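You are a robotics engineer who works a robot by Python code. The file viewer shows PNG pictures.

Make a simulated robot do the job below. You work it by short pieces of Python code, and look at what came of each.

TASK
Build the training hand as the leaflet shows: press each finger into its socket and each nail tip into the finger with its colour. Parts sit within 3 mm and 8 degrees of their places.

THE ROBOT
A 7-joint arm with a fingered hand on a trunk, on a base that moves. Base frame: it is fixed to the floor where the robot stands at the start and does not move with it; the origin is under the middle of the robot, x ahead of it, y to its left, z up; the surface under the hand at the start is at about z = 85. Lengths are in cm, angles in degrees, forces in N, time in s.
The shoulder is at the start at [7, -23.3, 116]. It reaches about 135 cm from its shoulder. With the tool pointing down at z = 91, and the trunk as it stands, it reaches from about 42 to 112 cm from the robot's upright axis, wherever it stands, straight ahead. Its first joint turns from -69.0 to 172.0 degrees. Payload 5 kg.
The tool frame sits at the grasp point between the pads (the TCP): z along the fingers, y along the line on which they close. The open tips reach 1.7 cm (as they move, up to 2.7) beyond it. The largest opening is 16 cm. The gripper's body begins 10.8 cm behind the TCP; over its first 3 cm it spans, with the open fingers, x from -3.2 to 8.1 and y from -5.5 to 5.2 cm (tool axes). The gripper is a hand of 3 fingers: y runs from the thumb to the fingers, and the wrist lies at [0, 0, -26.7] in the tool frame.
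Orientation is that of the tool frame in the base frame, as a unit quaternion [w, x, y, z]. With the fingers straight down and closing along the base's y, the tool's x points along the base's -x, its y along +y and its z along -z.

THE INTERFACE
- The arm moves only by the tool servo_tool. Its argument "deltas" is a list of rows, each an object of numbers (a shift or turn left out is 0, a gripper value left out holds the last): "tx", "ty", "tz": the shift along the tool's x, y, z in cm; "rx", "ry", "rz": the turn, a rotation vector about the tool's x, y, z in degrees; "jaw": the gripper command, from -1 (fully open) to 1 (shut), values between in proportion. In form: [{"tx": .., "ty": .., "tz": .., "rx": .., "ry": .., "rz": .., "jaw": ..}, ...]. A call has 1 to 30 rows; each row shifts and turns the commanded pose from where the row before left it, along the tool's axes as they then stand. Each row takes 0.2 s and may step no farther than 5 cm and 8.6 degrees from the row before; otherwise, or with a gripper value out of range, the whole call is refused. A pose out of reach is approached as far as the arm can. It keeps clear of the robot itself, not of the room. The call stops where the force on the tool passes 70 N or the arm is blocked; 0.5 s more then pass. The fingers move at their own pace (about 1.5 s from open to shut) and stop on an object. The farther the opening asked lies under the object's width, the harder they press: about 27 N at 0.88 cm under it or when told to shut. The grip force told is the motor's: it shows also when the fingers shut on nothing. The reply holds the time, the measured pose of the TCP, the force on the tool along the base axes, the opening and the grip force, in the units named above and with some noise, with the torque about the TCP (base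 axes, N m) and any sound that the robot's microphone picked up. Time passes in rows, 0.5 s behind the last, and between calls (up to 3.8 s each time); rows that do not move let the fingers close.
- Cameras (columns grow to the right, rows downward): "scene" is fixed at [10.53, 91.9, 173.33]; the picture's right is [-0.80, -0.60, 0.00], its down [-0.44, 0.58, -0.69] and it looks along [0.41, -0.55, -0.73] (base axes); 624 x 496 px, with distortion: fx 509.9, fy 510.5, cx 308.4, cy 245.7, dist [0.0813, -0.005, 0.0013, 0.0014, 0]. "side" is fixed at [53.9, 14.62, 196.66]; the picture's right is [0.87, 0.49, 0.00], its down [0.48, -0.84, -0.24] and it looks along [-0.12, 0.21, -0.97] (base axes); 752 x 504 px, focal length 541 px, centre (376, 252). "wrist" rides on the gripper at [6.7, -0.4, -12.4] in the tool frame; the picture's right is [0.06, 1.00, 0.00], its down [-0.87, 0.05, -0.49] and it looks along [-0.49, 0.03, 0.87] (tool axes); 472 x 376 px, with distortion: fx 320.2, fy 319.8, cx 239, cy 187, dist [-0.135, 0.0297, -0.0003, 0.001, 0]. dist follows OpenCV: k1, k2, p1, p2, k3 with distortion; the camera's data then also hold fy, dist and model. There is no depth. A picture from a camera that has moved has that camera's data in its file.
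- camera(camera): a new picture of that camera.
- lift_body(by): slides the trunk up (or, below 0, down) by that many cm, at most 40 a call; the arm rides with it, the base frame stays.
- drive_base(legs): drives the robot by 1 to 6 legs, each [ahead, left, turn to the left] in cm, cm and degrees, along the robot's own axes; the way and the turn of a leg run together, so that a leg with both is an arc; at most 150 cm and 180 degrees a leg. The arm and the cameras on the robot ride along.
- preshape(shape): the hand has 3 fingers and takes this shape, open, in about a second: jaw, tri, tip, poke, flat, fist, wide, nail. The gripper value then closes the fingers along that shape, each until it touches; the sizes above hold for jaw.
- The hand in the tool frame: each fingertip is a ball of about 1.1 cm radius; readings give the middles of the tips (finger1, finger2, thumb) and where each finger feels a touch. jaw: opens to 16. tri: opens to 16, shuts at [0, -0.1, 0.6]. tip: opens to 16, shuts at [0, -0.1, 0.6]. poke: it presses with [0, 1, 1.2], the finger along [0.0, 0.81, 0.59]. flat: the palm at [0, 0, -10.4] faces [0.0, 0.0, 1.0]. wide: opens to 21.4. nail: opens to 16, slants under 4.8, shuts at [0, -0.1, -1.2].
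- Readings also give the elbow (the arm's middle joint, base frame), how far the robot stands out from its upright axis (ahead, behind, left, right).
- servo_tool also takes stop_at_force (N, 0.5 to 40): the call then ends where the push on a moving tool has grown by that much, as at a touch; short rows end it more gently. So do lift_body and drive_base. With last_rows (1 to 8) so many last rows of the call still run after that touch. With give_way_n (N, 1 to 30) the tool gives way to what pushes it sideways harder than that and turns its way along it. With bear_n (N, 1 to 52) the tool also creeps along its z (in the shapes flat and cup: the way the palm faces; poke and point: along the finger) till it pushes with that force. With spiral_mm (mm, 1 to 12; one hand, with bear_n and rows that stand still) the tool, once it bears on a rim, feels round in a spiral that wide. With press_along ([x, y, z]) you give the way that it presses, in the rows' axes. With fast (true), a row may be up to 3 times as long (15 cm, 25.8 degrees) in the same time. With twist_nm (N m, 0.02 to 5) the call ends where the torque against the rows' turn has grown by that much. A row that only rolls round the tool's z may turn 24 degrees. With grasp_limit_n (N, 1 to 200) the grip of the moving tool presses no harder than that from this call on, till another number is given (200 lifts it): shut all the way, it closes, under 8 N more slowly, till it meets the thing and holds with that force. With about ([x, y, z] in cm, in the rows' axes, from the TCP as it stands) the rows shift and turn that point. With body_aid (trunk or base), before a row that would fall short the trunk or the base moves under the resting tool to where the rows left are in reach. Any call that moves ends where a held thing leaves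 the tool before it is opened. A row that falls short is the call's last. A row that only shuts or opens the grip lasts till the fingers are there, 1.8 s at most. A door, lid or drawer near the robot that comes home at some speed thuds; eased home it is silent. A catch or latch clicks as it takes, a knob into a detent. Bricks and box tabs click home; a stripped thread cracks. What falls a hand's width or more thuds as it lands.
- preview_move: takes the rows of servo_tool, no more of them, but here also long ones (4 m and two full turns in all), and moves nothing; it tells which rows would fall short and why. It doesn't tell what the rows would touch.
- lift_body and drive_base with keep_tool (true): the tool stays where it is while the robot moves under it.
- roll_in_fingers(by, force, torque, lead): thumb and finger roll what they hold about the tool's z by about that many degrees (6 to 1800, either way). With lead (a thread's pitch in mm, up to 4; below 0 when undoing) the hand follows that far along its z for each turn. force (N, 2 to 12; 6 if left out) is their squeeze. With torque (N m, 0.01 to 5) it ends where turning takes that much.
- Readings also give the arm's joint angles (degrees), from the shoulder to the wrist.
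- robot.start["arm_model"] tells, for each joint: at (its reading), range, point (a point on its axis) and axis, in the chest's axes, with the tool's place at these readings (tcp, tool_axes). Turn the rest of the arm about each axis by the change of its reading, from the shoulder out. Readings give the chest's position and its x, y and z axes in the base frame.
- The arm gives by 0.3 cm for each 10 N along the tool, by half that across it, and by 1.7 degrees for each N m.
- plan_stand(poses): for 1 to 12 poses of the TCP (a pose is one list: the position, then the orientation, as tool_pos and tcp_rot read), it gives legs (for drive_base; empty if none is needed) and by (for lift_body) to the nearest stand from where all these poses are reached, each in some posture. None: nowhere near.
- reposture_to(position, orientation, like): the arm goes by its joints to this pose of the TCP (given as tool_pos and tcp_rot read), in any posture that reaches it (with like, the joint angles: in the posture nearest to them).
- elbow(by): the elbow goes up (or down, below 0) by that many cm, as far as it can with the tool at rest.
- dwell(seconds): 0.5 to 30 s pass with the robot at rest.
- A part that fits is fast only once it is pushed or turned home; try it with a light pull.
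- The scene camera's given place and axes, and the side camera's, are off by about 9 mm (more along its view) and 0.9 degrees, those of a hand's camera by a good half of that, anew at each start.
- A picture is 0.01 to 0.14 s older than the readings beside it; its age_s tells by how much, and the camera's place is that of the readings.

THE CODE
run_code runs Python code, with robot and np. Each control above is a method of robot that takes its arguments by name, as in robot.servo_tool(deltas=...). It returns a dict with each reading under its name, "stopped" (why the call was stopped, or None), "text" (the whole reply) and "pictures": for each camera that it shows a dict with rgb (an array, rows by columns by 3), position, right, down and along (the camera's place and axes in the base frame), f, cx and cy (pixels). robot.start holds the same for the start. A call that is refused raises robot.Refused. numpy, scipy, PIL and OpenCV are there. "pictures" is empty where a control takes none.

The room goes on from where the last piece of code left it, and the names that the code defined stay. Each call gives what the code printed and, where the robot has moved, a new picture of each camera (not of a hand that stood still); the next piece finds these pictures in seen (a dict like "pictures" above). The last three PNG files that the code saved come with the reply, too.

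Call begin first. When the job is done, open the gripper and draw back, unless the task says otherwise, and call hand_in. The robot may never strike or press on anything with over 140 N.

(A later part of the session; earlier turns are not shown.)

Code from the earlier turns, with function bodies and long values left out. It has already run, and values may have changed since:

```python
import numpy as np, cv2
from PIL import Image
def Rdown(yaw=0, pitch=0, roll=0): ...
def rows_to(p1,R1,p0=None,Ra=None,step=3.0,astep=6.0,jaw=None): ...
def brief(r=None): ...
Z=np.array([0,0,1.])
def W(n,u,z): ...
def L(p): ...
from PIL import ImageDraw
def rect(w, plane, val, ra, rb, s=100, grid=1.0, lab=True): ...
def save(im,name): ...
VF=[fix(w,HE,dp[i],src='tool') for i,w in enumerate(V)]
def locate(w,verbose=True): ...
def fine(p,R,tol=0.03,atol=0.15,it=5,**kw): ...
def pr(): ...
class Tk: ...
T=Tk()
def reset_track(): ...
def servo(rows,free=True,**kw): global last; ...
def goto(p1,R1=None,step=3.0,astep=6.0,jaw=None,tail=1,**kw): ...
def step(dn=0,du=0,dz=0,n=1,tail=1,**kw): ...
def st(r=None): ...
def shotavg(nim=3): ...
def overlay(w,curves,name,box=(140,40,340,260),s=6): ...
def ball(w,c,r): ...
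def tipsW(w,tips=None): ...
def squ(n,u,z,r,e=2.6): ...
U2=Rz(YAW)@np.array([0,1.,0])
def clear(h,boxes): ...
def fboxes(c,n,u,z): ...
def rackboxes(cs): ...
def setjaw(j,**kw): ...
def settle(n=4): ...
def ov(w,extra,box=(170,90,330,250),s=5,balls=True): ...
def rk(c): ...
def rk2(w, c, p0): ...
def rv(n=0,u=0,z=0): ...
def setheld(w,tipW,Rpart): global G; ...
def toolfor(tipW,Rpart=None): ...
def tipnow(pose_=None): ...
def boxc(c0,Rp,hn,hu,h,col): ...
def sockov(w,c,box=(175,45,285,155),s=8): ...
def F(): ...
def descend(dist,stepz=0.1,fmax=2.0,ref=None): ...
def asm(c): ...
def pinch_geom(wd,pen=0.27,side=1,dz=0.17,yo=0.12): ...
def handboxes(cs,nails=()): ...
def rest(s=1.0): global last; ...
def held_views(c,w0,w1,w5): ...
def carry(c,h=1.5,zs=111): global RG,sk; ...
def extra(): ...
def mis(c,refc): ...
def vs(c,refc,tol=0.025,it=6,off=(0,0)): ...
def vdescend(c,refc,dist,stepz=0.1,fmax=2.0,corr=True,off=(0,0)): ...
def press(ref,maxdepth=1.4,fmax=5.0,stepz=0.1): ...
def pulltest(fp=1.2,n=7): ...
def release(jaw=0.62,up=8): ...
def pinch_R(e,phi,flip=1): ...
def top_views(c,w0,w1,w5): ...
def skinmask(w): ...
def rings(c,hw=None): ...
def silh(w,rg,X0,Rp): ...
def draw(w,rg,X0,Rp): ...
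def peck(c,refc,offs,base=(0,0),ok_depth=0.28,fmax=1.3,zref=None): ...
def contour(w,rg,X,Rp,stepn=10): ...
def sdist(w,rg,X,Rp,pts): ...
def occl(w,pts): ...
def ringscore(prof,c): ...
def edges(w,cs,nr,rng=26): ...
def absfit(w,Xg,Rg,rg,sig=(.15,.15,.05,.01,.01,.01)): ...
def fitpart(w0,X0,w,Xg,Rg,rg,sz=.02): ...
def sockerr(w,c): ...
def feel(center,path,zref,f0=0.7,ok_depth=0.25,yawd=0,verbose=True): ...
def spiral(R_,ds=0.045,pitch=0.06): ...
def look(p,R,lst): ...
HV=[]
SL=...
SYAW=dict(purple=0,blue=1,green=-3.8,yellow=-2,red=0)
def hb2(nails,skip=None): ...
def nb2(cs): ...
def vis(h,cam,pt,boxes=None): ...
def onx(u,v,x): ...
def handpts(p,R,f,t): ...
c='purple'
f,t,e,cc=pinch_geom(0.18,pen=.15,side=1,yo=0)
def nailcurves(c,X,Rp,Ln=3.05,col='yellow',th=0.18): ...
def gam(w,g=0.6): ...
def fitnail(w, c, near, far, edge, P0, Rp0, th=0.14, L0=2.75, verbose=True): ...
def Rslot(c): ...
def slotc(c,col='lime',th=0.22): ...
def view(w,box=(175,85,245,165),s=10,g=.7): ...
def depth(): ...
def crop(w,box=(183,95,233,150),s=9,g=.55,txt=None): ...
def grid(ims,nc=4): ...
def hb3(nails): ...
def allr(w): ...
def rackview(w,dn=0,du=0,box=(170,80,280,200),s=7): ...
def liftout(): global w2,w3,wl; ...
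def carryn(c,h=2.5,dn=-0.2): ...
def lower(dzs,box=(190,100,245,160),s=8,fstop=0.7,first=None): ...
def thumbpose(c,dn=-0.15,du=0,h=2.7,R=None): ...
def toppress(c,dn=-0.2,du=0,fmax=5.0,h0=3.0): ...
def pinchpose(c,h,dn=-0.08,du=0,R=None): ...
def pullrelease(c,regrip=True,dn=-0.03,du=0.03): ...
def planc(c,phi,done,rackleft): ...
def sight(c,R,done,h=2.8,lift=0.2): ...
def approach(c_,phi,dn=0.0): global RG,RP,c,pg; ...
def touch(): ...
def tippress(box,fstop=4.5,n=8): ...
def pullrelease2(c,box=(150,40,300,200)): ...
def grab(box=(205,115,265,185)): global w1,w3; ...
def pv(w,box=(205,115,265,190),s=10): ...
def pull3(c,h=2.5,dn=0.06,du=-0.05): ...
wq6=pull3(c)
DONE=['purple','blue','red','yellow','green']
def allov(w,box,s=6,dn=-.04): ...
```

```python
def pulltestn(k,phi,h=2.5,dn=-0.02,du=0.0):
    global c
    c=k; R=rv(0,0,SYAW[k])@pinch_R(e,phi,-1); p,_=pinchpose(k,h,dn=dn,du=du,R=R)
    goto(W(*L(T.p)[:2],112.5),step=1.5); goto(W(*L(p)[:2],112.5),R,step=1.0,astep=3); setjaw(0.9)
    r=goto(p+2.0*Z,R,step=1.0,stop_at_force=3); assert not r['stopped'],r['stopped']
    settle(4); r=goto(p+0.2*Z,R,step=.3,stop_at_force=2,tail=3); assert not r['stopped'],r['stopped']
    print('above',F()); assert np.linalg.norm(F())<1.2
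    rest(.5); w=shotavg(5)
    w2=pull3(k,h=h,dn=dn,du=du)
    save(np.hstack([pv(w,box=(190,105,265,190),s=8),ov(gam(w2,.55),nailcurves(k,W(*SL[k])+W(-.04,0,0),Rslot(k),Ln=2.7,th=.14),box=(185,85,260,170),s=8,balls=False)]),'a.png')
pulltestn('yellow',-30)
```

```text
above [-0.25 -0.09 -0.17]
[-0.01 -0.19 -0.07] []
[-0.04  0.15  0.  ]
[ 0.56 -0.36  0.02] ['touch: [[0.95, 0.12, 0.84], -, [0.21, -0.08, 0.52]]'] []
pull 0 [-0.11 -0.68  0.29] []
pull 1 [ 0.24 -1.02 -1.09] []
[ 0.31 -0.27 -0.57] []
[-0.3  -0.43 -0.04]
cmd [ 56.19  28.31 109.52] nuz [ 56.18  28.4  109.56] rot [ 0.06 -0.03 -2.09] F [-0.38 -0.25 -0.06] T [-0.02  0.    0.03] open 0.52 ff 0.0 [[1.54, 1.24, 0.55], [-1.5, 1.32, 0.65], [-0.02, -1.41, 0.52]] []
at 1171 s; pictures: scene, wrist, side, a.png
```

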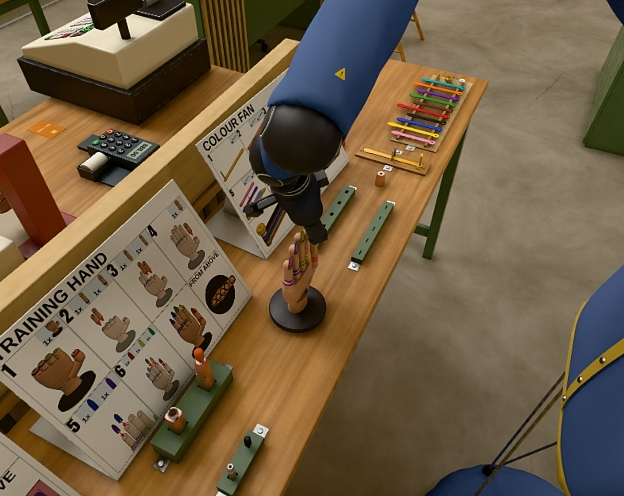

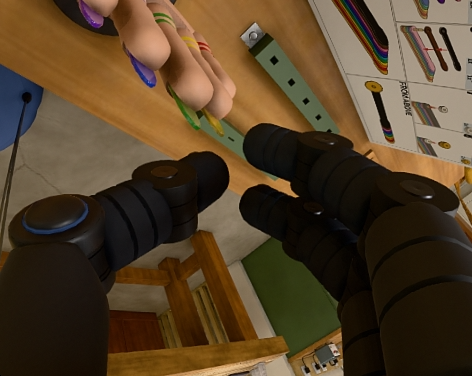

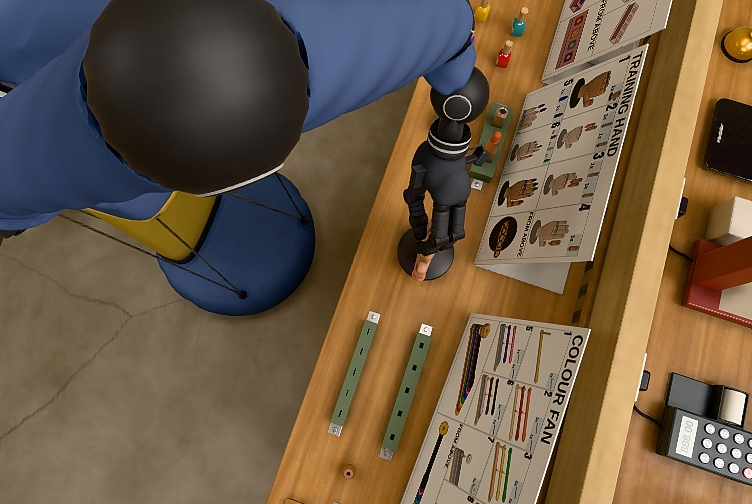

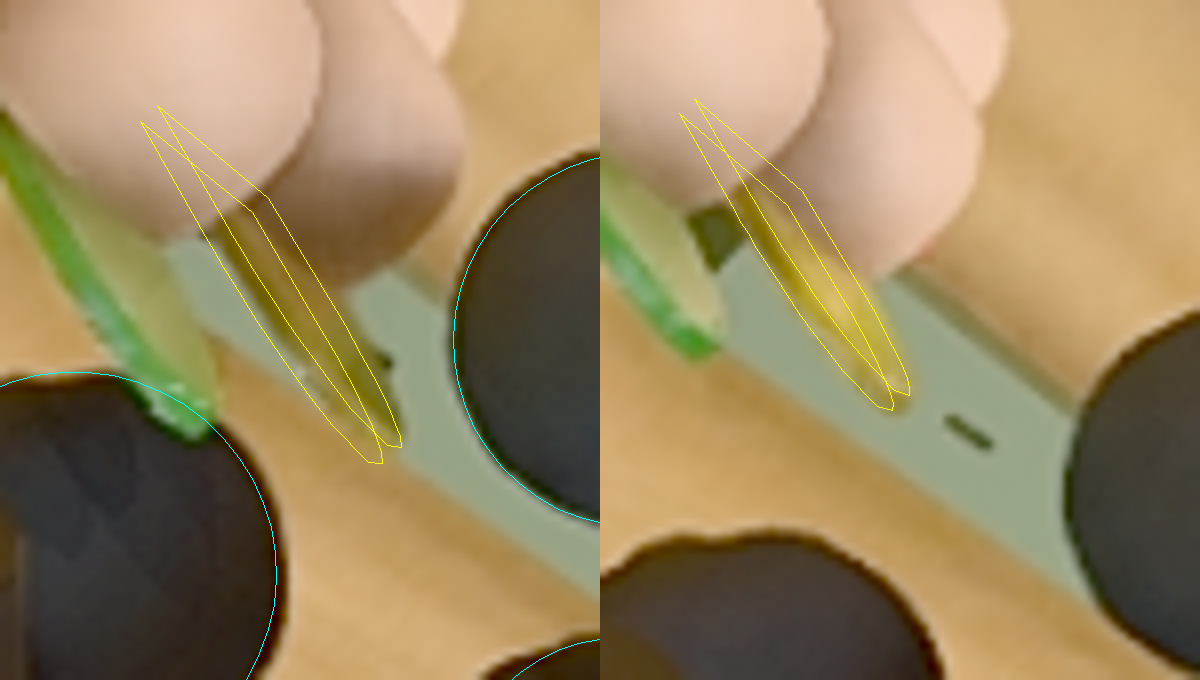

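```python
pulltestn('red',-20,h=2.55,dn=-0.03,du=0.0)
```

```text
above [-0.23  0.24  0.02]
[0.   0.06 0.26] []
[ 0.02  0.03 -0.02]
[ 0.74 -0.62  0.63] ['touch: [[1.61, 0.74, 1.7], -, -]'] []
pull 0 [ 0.54 -1.19  0.53] []
pull 1 [ 1.03  0.13 -0.08] []
pull 2 [ 0.54 -0.26 -0.35] []
pull 3 [ 0.83 -0.09 -0.25] []
pull 4 [ 1.09 -0.32 -0.38] []
[ 0.4   0.12 -0.13] []
[-0.22  0.13 -0.04]
cmd [ 55.94  25.05 105.06] nuz [ 55.8   25.06 105.12] rot [10.18 -0.2  -0.03] F [0.03 0.22 0.04] T [0.   0.01 0.  ] open 0.49 ff 0.1 [[1.5, 1.28, 0.7], [-1.48, 1.29, 0.58], [-0.01, -1.46, 0.48]] []
at 1199 s; pictures: scene, wrist, side, a.png
```

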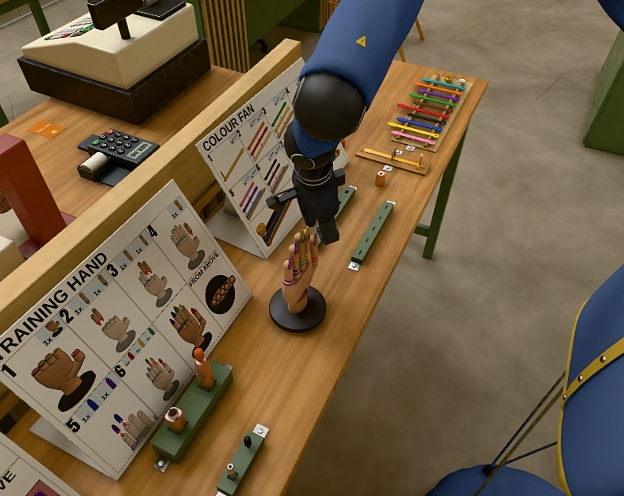

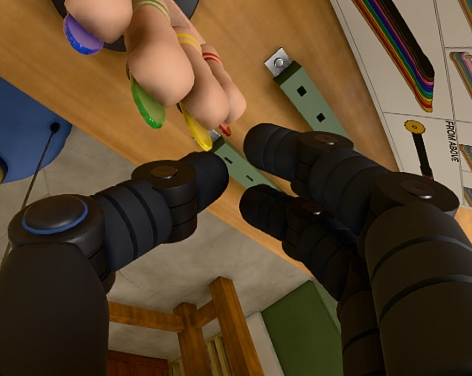

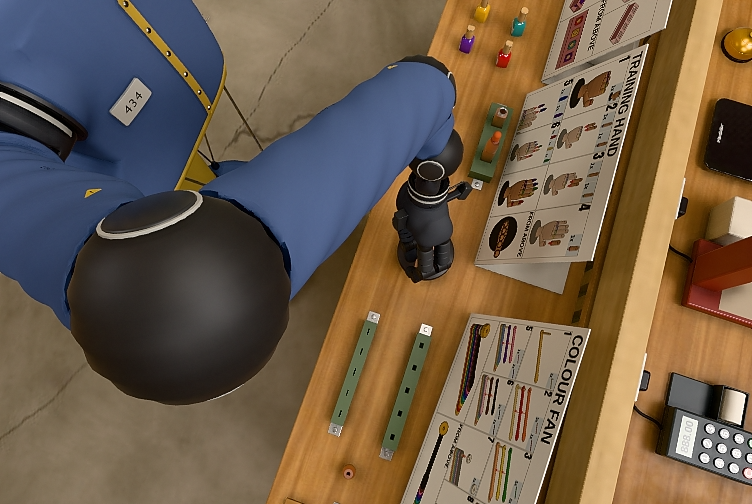

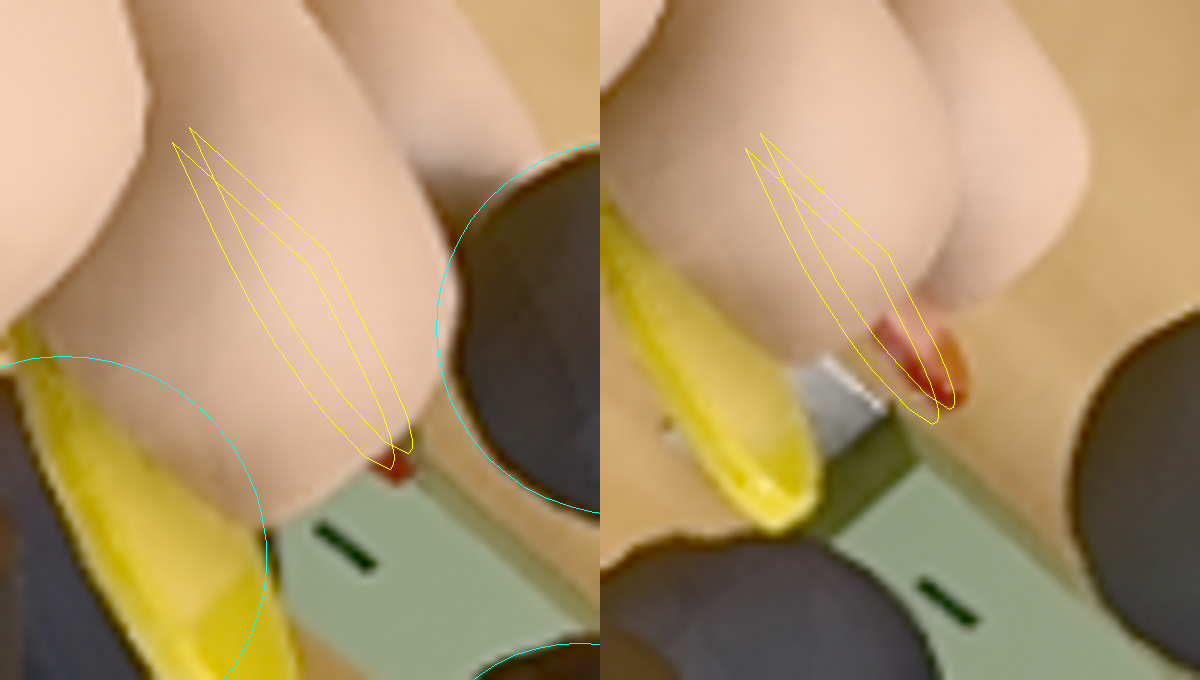

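```python
p,R=pinchpose('red',2.8,dn=0.06,du=-0.03)
r=goto(p,R,step=.3,stop_at_force=2,tail=3); print(r['stopped'],F())
servo([{'jaw':1},{},{},{}],grasp_limit_n=3,free=False); print(F(),touch())
for k in range(5):
    f_=F(); d=np.clip(f_[:2]*0.05,-.04,.04)*(np.abs(f_[:2])>0.5)
    step(dn=d[0],du=d[1],dz=-0.07,tail=4,free=False); print('h %.2f'%((T.p+T.R@cc)[2]-SL['red'][2]),F(),touch(),extra())
    if F()[2]>2.2: break
servo([{'jaw':1},{},{}],grasp_limit_n=6,free=False)
for k in range(6):
    step(dz=0.06,tail=6,free=False); print('pull h %.2f'%((T.p+T.R@cc)[2]-SL['red'][2]),F(),touch(),extra())
    if F()[2]<-0.9: break
servo([{'jaw':0.93},{},{},{}],grasp_limit_n=4,free=False); print(F(),extra())
step(dz=0.6,n=3,tail=3,free=False); print(F())
step(dz=1.4,n=4,tail=2); goto(W(*L(T.p)[:2],114),step=1.5,stop_at_force=4); st()
```

```text
None [ 0.15 -0.34  0.01]
[-0.04 -0.05  0.1 ] ['touch: [[0.77, 0.07, 0.59], -, [0.44, -0.06, 0.46]]']
h 2.73 [-0.33 -0.43  0.42] ['touch: [[0.89, 0.06, 0.57], -, [0.43, -0.12, 0.54]]'] []
h 2.66 [-1.05 -0.27  1.41] ['touch: [[0.85, 0.17, 0.49], -, [0.42, -0.16, 0.54]]'] []
h 2.59 [-0.37 -0.45  1.08] ['touch: [[0.78, 0.15, 0.57], -, [0.37, -0.09, 0.45]]'] []
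h 2.52 [0.67 0.57 5.16] ['touch: [[1.4, 0.43, 1.42], -, [0.42, -0.13, 0.49]]'] []
pull h 2.58 [0.62 0.12 5.11] ['touch: [[1.47, 0.39, 1.52], -, [0.29, 0.03, 0.52]]'] []
pull h 2.64 [1.2  0.58 3.97] ['touch: [[1.37, 0.39, 1.42], -, [0.22, 0.04, 0.51]]'] []
pull h 2.70 [0.96 1.09 1.83] ['touch: [[1.2, 0.34, 1.08], -, [0.33, -0.13, 0.55]]'] []
pull h 2.76 [ 0.08 -0.35  0.98] ['touch: [[0.88, 0.19, 0.78], -, [0.33, -0.16, 0.52]]'] []
pull h 2.82 [0.02 0.56 0.09] ['touch: [[0.92, 0.05, 0.5], -, [0.27, -0.05, 0.47]]'] []
pull h 2.88 [-0.14 -0.46  0.05] ['touch: [[0.87, 0.05, 0.6], -, [0.34, -0.12, 0.54]]'] []
[-0.12 -0.09 -0.08] []
[0.22 0.06 0.33]
cmd [ 56.03  25.03 114.03] nuz [ 56.1   25.12 114.11] rot [10.22 -0.28  0.1 ] F [-0.35 -0.24  0.9 ] T [-0.01 -0.02  0.  ] open 0.58 ff 0.1 [[1.5, 1.31, 0.58], [-1.45, 1.26, 0.58], [0.04, -1.42, 0.53]] []
at 1226 s; pictures: scene, wrist, side
```

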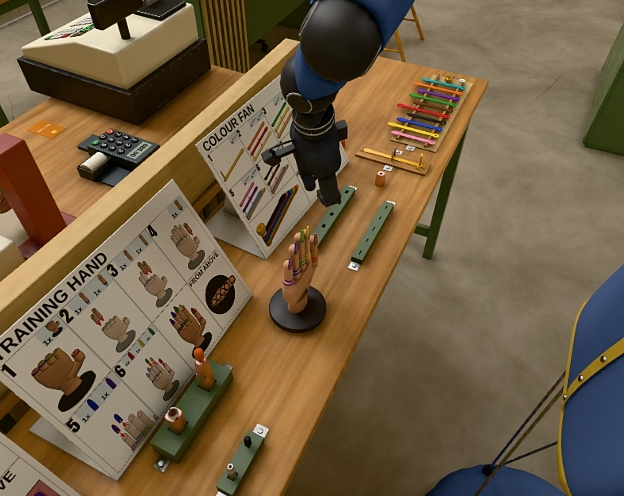

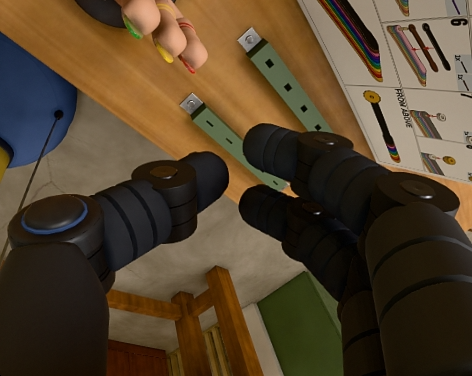

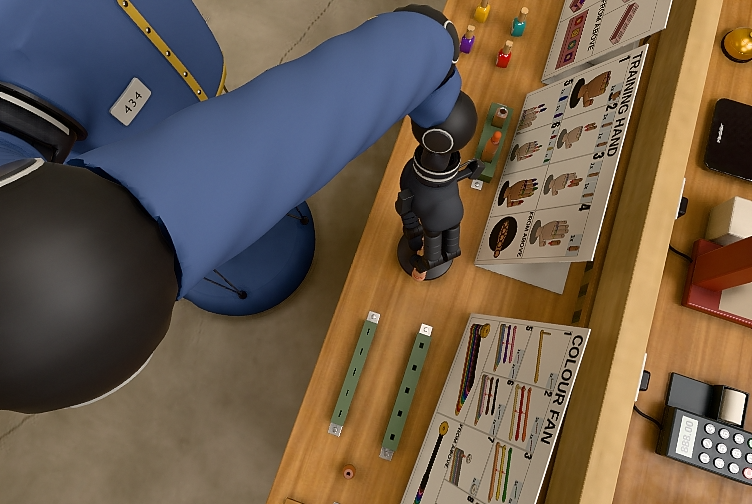

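```python
for nm,lst in (('HV',HV),('VF',VF)):
    for i,w in enumerate(lst):
        p,R=w['tool']; print(nm,i,L(p),'z',L(R[:,2]),'y',L(R[:,1]),'cam',L(w['position']),'along',L(np.array(w['along'])))
brief()
```

```text
HV 0 [ 58.96  31.01 111.01] z [-0.26  0.   -0.97] y [-0.  1.  0.] cam [ 55.71  30.79 124.52] along [ 0.25  0.04 -0.97]
HV 1 [ 56.52  31.   109.94] z [-0. -0. -1.] y [-0.  1. -0.] cam [ 50.02  30.84 122.17] along [ 0.48  0.03 -0.88]
HV 2 [ 53.01  31.   105.97] z [ 0.57 -0.   -0.82] y [ 0.  1. -0.] cam [ 40.67  30.82 112.27] along [ 0.9   0.03 -0.44]
HV 3 [ 56.2   33.01 110.  ] z [ 0.   -0.26 -0.97] y [-1.  0. -0.] cam [ 56.43  29.79 123.5 ] along [-0.03  0.24 -0.97]
HV 4 [ 56.19  30.   109.99] z [ 0.    0.09 -1.  ] y [-1.  0. -0.] cam [ 56.43  22.38 121.68] along [-0.03  0.56 -0.83]
VF 0 [ 56.85  34.07 107.91] z [ 0.  0. -1.] y [-1.  0. -0.] cam [ 57.04  27.44 120.19] along [-0.03  0.49 -0.87]
VF 1 [ 59.88  37.06 109.08] z [ 0. -0. -1.] y [-1.  0. -0.] cam [ 60.1   30.51 121.44] along [-0.03  0.48 -0.88]
VF 2 [ 54.13  36.79 108.87] z [-0.  0. -1.] y [-1.  0.  0.] cam [ 54.35  30.24 121.18] along [-0.03  0.49 -0.87]
VF 3 [ 57.    31.   110.13] z [ 0.   -0.34 -0.94] y [-1. -0. -0.] cam [ 57.21  28.99 123.93] along [-0.03  0.15 -0.99]
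VF 4 [ 57.02  35.82 115.99] z [-0.26  0.   -0.97] y [-0.97 -0.    0.26] cam [ 60.5   29.37 127.76] along [-0.26  0.49 -0.84]
VF 5 [ 57.02  36.23 115.82] z [ 0.26  0.   -0.97] y [-0.97  0.   -0.26] cam [ 54.12  29.64 127.82] along [ 0.19  0.48 -0.85]
VF 6 [ 56.99  32.99 109.15] z [ 0. -0. -1.] y [-0.71 -0.71 -0.  ] cam [ 61.82  28.56 121.41] along [-0.36  0.32 -0.88]
VF 7 [ 57.09  33.08 109.1 ] z [ 0.  0. -1.] y [-0.71  0.7   0.  ] cam [ 52.53  28.26 121.32] along [ 0.32  0.37 -0.87]
VF 8 [ 56.89  30.91 107.77] z [-0. -0. -1.] y [ 0.  1. -0.] cam [ 50.28  30.71 120.14] along [ 0.48  0.03 -0.87]
VF 9 [ 53.05  31.   110.  ] z [ 0.26  0.   -0.97] y [-0.  1.  0.] cam [ 43.53  30.66 120.1 ] along [ 0.69  0.04 -0.72]
VF 10 [ 60.01  31.11 112.22] z [-0.17  0.   -0.99] y [0. 1. 0.] cam [ 55.67  30.81 125.43] along [ 0.33  0.03 -0.94]
VF 11 [ 56.99  31.02 109.85] z [ 0. -0. -1.] y [ 0.65  0.76 -0.  ] cam [ 51.8   35.15 122.13] along [ 0.39 -0.29 -0.87]
VF 12 [ 59.96   5.99 101.28] z [ 0.  0. -1.] y [0. 1. 0.] cam [ 53.37   5.8  113.48] along [ 0.48  0.03 -0.87]
VF 13 [51.7   5.71 97.92] z [ 0.34 -0.   -0.94] y [-0.  1. -0.] cam [ 41.48   5.56 107.21] along [ 0.75  0.03 -0.66]
VF 14 [56.29  8.94 93.89] z [ 0.57 -0.   -0.82] y [0. 1. 0.] cam [ 43.79   8.74 100.18] along [ 0.9   0.03 -0.44]
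VF 15 [55.94  0.24 93.84] z [ 0.58 -0.   -0.82] y [-0.    1.   -0.01] cam [ 43.5   -0.12 100.08] along [ 0.9   0.03 -0.44]
VF 16 [62.26  3.89 98.86] z [-0.17  0.   -0.99] y [0. 1. 0.] cam [ 57.94   3.61 112.01] along [ 0.32  0.03 -0.95]
VF 17 [50.45  6.84 92.37] z [ 0.34 -0.   -0.94] y [-0.    1.   -0.01] cam [ 40.13   6.58 101.74] along [ 0.75  0.03 -0.66]
VF 18 [50.39  0.05 93.  ] z [ 0.34  0.   -0.94] y [-0.  1.  0.] cam [ 40.02  -0.18 102.27] along [ 0.75  0.04 -0.66]
VF 19 [51.06  3.93 92.31] z [-0.25 -0.   -0.97] y [-0.  1. -0.] cam [ 47.89   3.79 105.85] along [ 0.25  0.03 -0.97]
VF 20 [55.   -4.14 98.9 ] z [-0.01  0.26 -0.97] y [-1.    0.    0.01] cam [ 55.24 -13.75 109.03] along [-0.04  0.7  -0.72]
VF 21 [61.49 -3.96 98.92] z [-0.    0.26 -0.97] y [-1.  0.  0.] cam [ 61.73 -13.49 109.1 ] along [-0.03  0.7  -0.72]
t 1226.0 pos [ 50.28  35.36 114.11] yaw/pitch/roll [-124.77   10.8    17.31] F [-0.3, -0.3, 0.9] T [-0.01, -0.02, 0.0] open 0.58 ff 0.1 J [138.1, 12.8, -127.7, 120.3, -69.1, 27.0, -133.6]
at 1226 s; pictures: none, as the robot has not moved
```

```python
def go(path,jaw=None):
    rows=[];pp,RR=T.p,T.R
    for a,b in path:
        rows+=rows_to(a,b,pp,RR,step=10,astep=15); pp,RR=a,b
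    txt=robot.preview_move(deltas=rows)['text']; print(txt.split('\n')[0])
    assert 'every row is in reach' in txt,txt
    for a,b in path:
        r=goto(a,b,jaw=jaw); assert not r['stopped'],r['stopped']
Rf=HV[2]['tool'][1]
go([(W(52,26,119),T.R),(W(48,31,119),Rdown(11))])
setjaw(-1)
go([(W(49.5,31,107),Rf)]); rest(1); wf=shotavg(6); brief()
save(crop(wf,box=(110,0,370,300),s=4,g=.8),'a.png')
cur=sum([nailcurves(k,W(*SL[k]),Rslot(k),Ln=2.7,th=0.01,col='white') for k in DONE],[])
save(ov(gam(wf,.8),cur,box=(150,40,330,200),s=7,balls=False),'b.png')
```

```text
would fall short: row 5, 6, 7, 8, 9, 10 (row 5: joint 3, 7 at its end (1 is at the shoulder); short by 0.2 cm and 8.0 degrees; another posture of the arm reaches the last pose; with body_aid the robot looks for a place from which the rows are in reach)
Traceback (most recent call last):
  File "code156", line 11, in <module>
    go([(W(52,26,119),T.R),(W(48,31,119),Rdown(11))])
    ~~^^^^^^^^^^^^^^^^^^^^^^^^^^^^^^^^^^^^^^^^^^^^^^^
  File "code156", line 7, in go
    assert 'every row is in reach' in txt,txt
           ^^^^^^^^^^^^^^^^^^^^^^^^^^^^^^
AssertionError: would fall short: row 5, 6, 7, 8, 9, 10 (row 5: joint 3, 7 at its end (1 is at the shoulder); short by 0.2 cm and 8.0 degrees; another posture of the arm reaches the last pose; with body_aid the robot looks for a place from which the rows are in reach)
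fingertips at the last pose, as now bent (base frame): [[39.5, 40.6, 118.3], [42.4, 41.2, 118.3], [41.4, 38.2, 118.4]]
at 1226 s; pictures: scene, wrist, side
```

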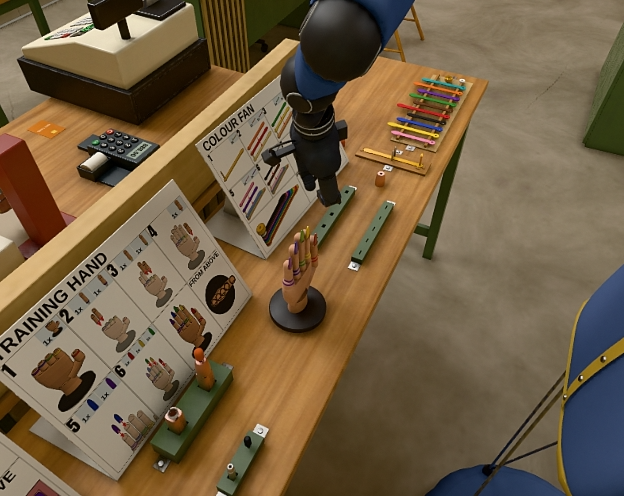

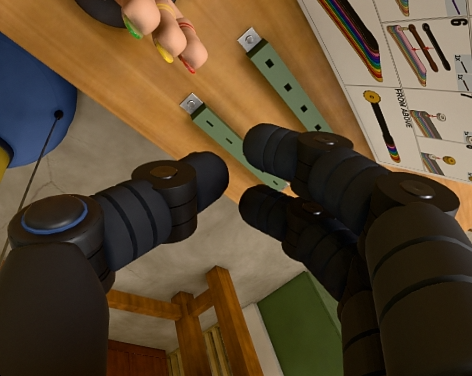

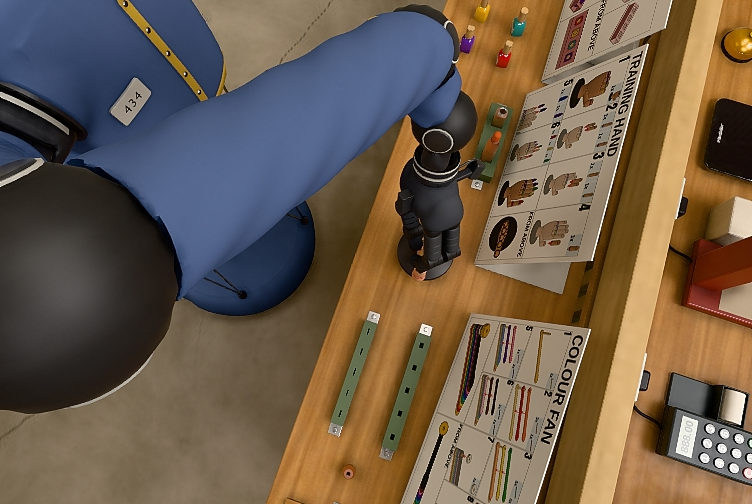

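```python
go([(W(52,26,119),T.R),(W(50,28,119),Rdown(200)),(W(49,30,119),Rdown(140)),(W(48,31,119),Rdown(75)),(W(48,31,119),Rdown(11))])
setjaw(-1)
go([(W(49.5,31,107),Rf)]); rest(1); wf=shotavg(6); brief()
save(crop(wf,box=(110,0,370,300),s=4,g=.8),'a.png')
cur=sum([nailcurves(k,W(*SL[k]),Rslot(k),Ln=2.7,th=0.01,col='white') for k in DONE],[])
save(ov(gam(wf,.8),cur,box=(150,40,330,200),s=7,balls=False),'b.png')
```

```text
every row is in reach
would fall short: row 3 (row 3: joint 4 at its end (1 is at the shoulder); short by 2.0 cm and 6.0 degrees; the last pose is in reach with the trunk moved by 10.0 cm; with body_aid the robot looks for a place from which the rows are in reach)
Traceback (most recent call last):
  File "code157", line 4, in <module>
    go([(W(49.5,31,107),Rf)]); rest(1); wf=shotavg(6); brief()
    ~~^^^^^^^^^^^^^^^^^^^^^^^
  File "code156", line 7, in go
    assert 'every row is in reach' in txt,txt
           ^^^^^^^^^^^^^^^^^^^^^^^^^^^^^^
AssertionError: would fall short: row 3 (row 3: joint 4 at its end (1 is at the shoulder); short by 2.0 cm and 6.0 degrees; the last pose is in reach with the trunk moved by 10.0 cm; with body_aid the robot looks for a place from which the rows are in reach)
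fingertips at the last pose, as now bent (base frame): [[40.1, 48.6, 105.6], [42.5, 49.1, 107.3], [44.8, 30.9, 106.6]]
at 1239 s; pictures: scene, wrist, side
```

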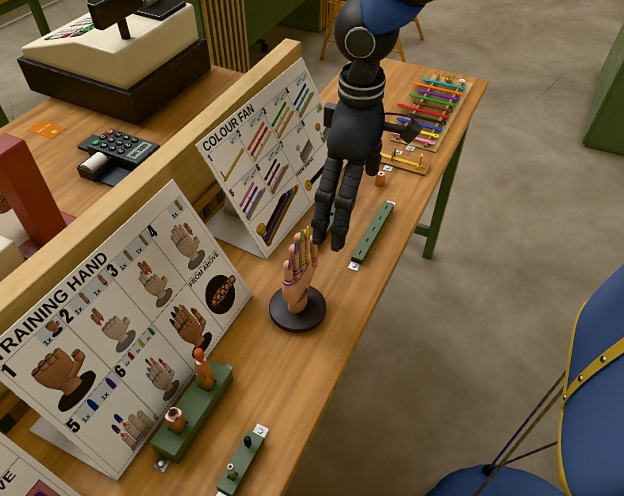

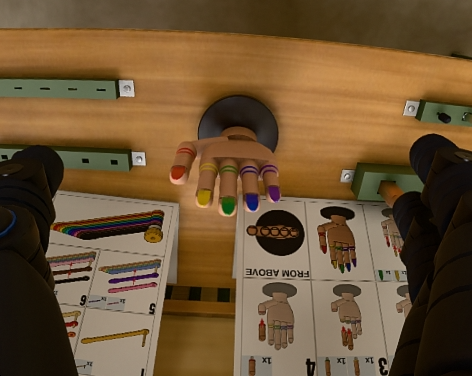

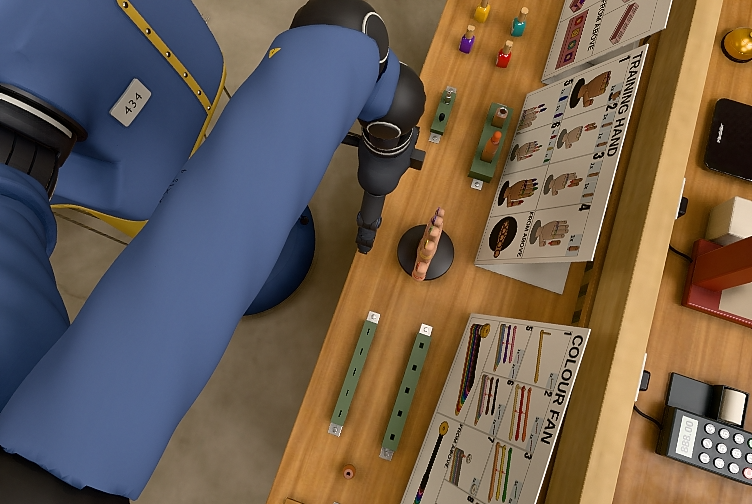

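```python
wtop=shotavg(5)
go([(W(51,31,113),Rdown(11,15)),(W(52.8,31,107),Rf)]); rest(1); wf=shotavg(6); brief()
save(np.rot90(crop(wf,box=(100,20,380,376),s=3,g=.8),2),'a.png')
cur=sum([nailcurves(k,W(*SL[k]),Rslot(k),Ln=2.7,th=0.01,col='white') for k in DONE],[])
save(np.rot90(ov(gam(wf,.8),cur,box=(110,60,370,240),s=6,balls=False),2),'b.png')
```

```text
every row is in reach
t 1242.5 pos [ 46.05  40.42 107.13] yaw/pitch/roll [10.75 34.85  0.23] F [-0.4, -0.7, 0.7] T [0.01, 0.02, -0.01] open 15.92 ff 0.1 J [127.5, 16.6, -118.5, 142.8, -70.5, -20.3, 122.3]
at 1243 s; pictures: scene, wrist, side, a.png, b.png
```

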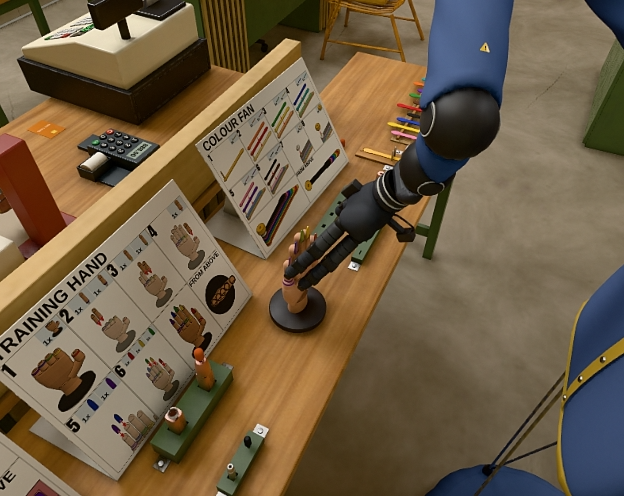

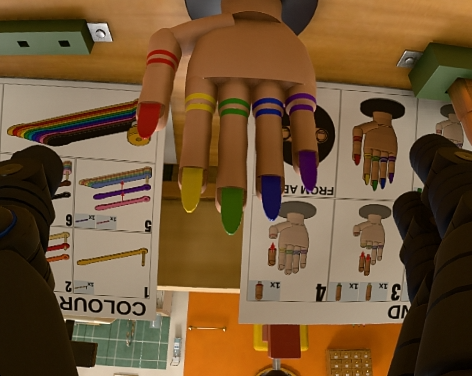

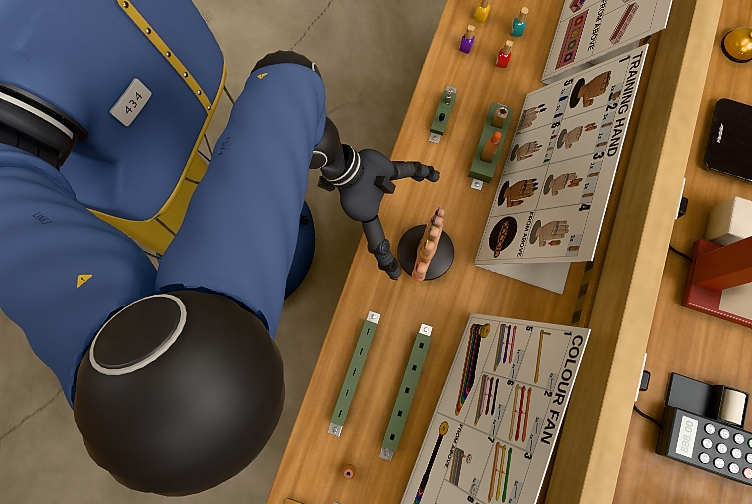

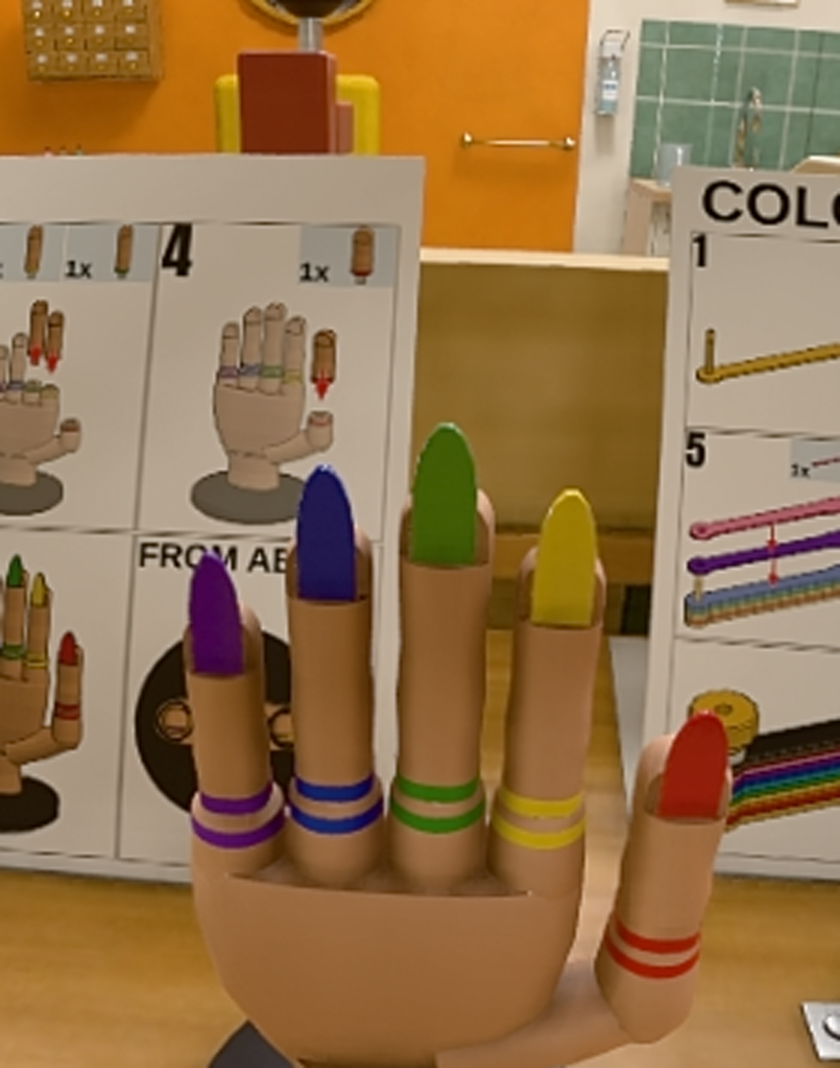

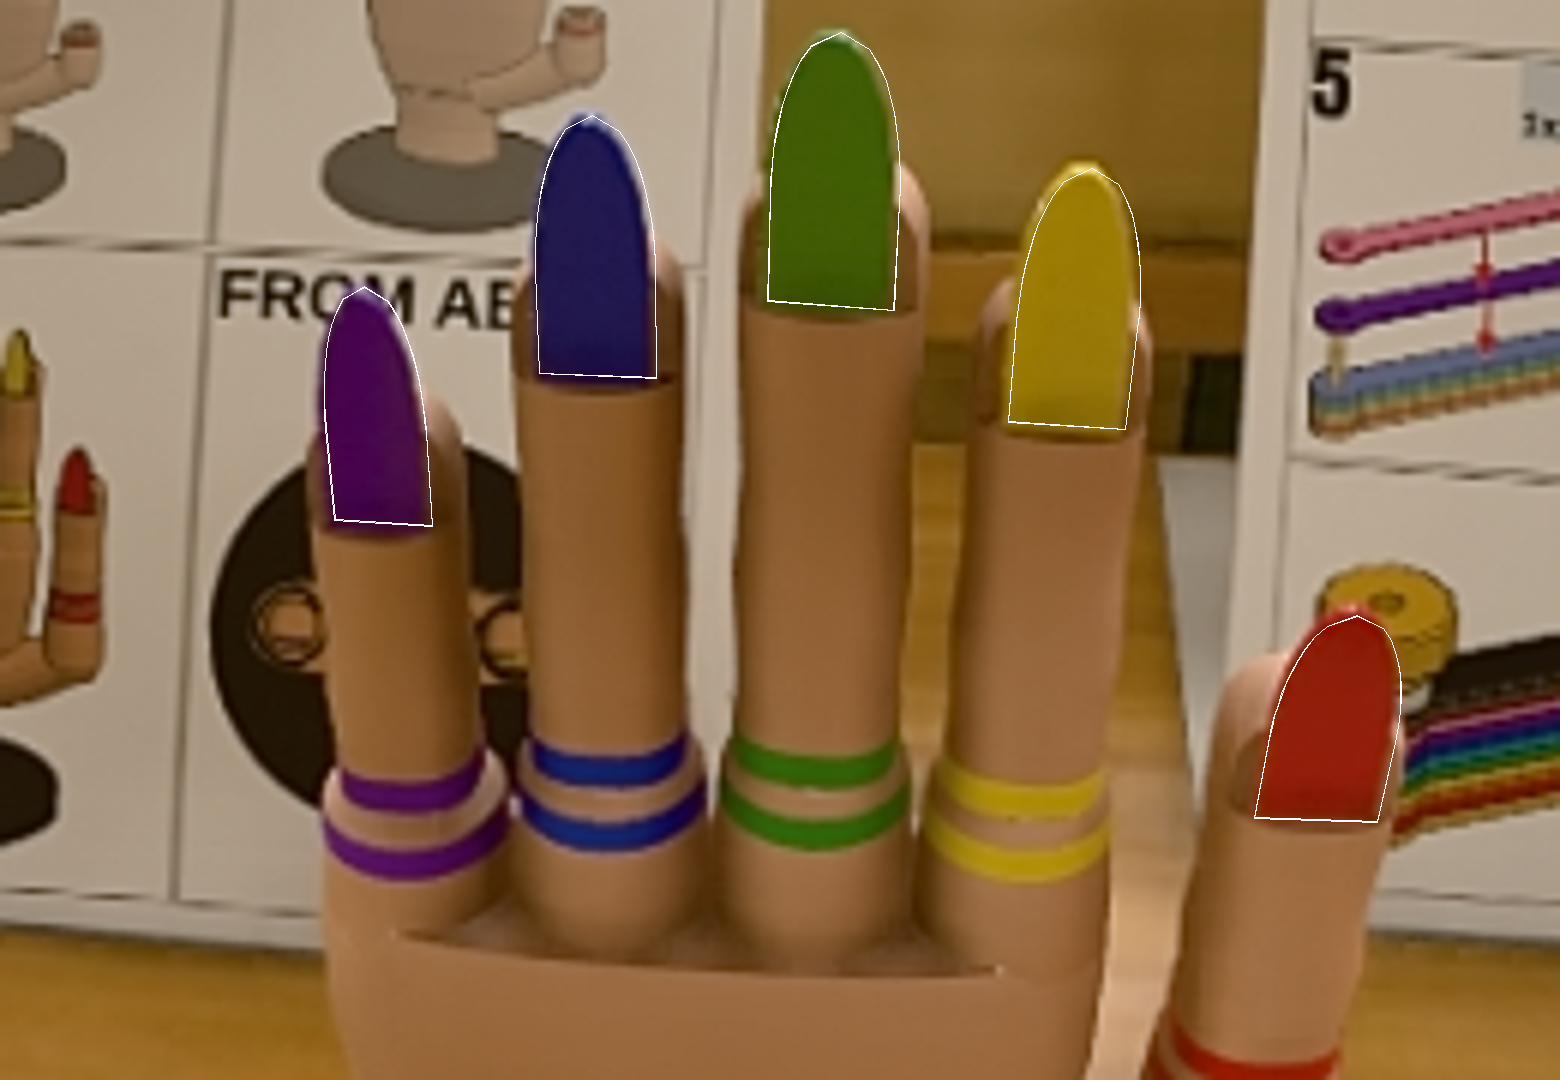

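```python
go([(W(51,31,114),Rdown(11,15)),(W(59.8,31,114),HV[0]['tool'][1])]); settle(4); rest(1); wt=shotavg(10); brief()
try: wt=locate(wt)
except Exception as ex: print(ex)
rows_=[]
ims=[]
for k in ('purple','blue','green','yellow','red'):
    n,u,z=SL[k]
    im=Image.fromarray(rect(gam(wt,.75),'z',z+1.7,(u-1.2,u+1.2),(n-1.0,n+1.6),s=150,grid=0)); dr=ImageDraw.Draw(im)
    for a,col in ((0,'white'),):
        d=rv(0,0,a)@U2; P_=[L(W(n-0.35,u,z)+d*s_) for s_ in (-1,1)]
        dr.line([((u+1.2-q[1])*150,(n+1.6-q[0])*150) for q in P_],fill=col)
    ims.append(np.array(im))
save(np.hstack(ims),'a.png'); save(np.rot90(crop(wt,box=(110,130,370,250),s=6,g=.75),2),'b.png')
```

```text
every row is in reach
t 1249.0 pos [ 52.84  42.02 114.12] yaw/pitch/roll [ 11.22 -14.78  -0.05] F [-0.9, 0.0, 0.1] T [-0.01, -0.02, 0.0] open 15.92 ff 0.0 J [125.7, 20.5, -118.9, 103.9, -70.9, 42.9, 78.2]
loc n=309 med 0.32 px dp [ 0.02  0.06 -0.  ] [-0.07 -0.    0.05] true [ 59.85  31.12 114.  ]
at 1249 s; pictures: scene, wrist, side, a.png, b.png
```

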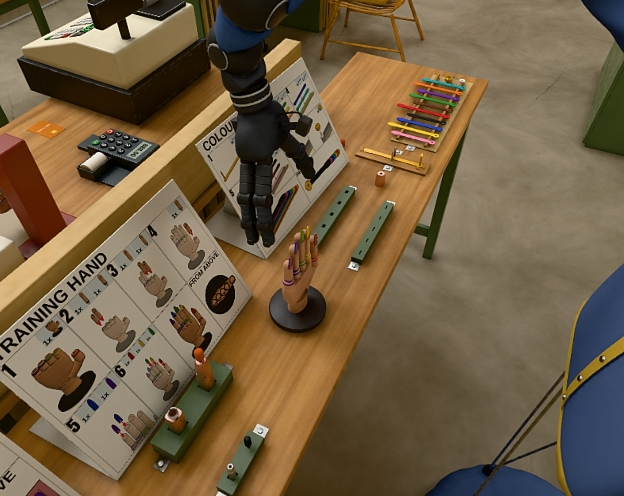

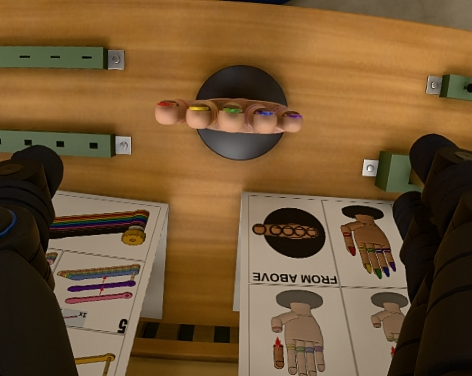

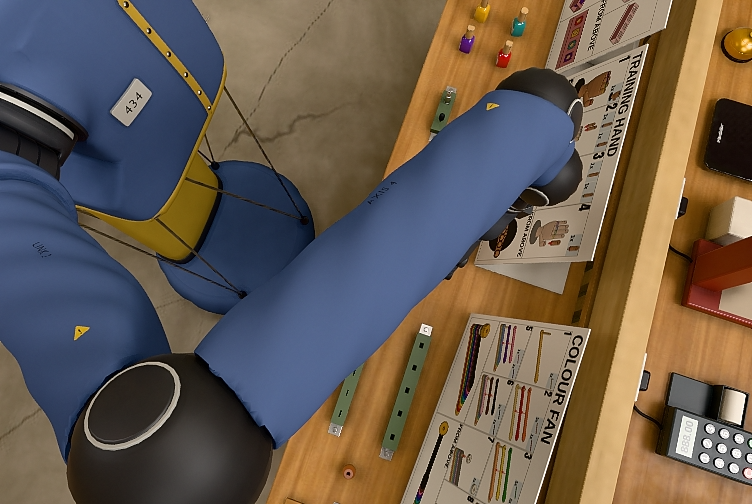

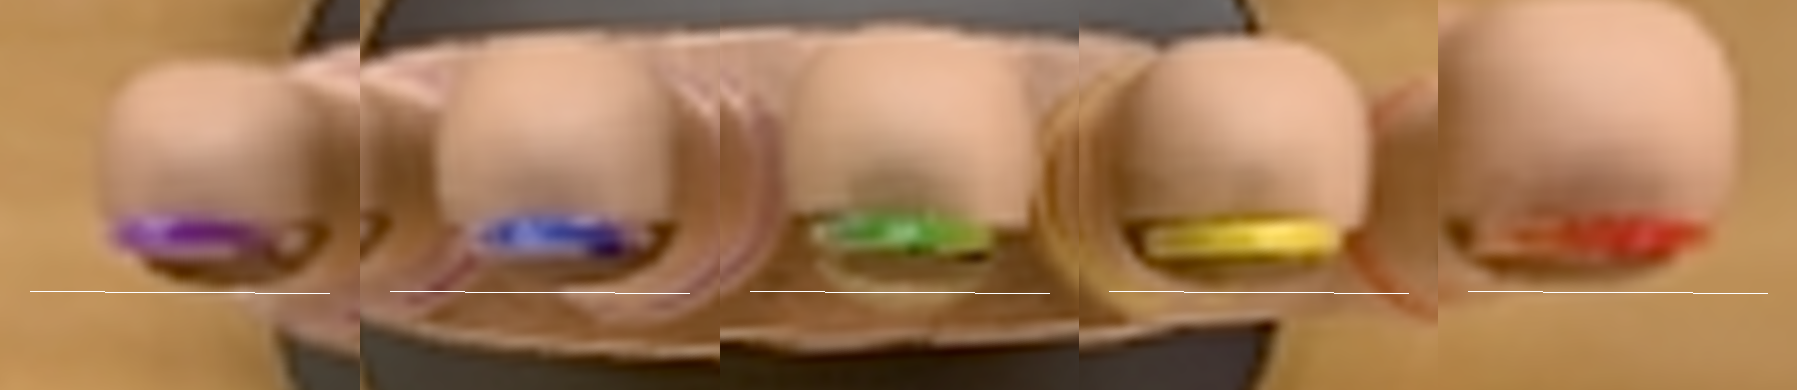

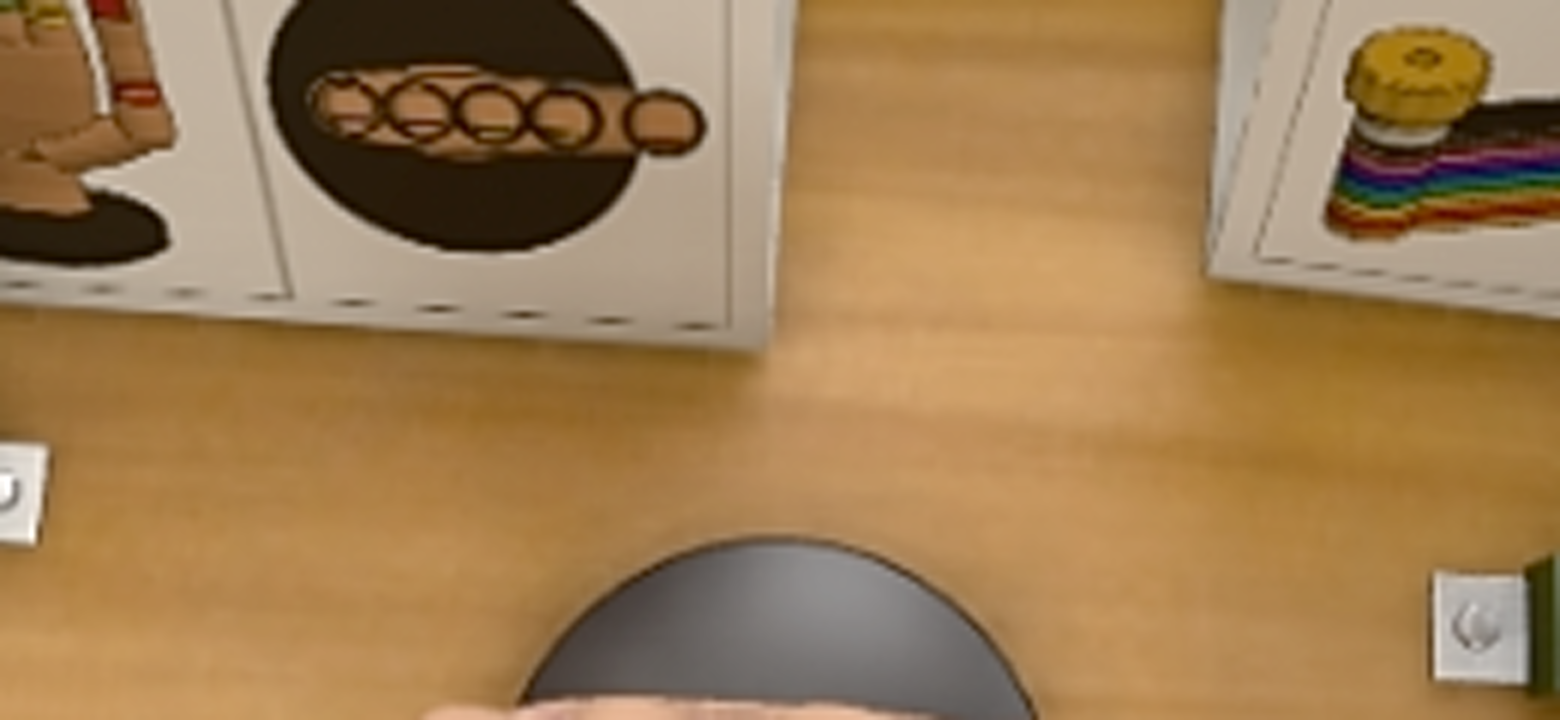

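```python
go([(W(56,31,121),Rdown(11,-5)),(W(46,31,121),Rdown(11))]); rest(4); brief(); print(extra())
we=shotavg(5); save(np.rot90(crop(we,box=(130,80,350,270),s=5,g=.8),2),'a.png')
```

```text
every row is in reach
t 1255.9 pos [ 39.29  39.08 121.01] yaw/pitch/roll [11.02  0.01  0.11] F [-0.1, -0.2, -0.8] T [-0.01, 0.0, -0.02] open 15.92 ff 0.0 J [135.9, 28.0, -108.1, 128.9, -67.6, 33.8, 101.3]
[]
at 1256 s; pictures: scene, wrist, side, a.png
```

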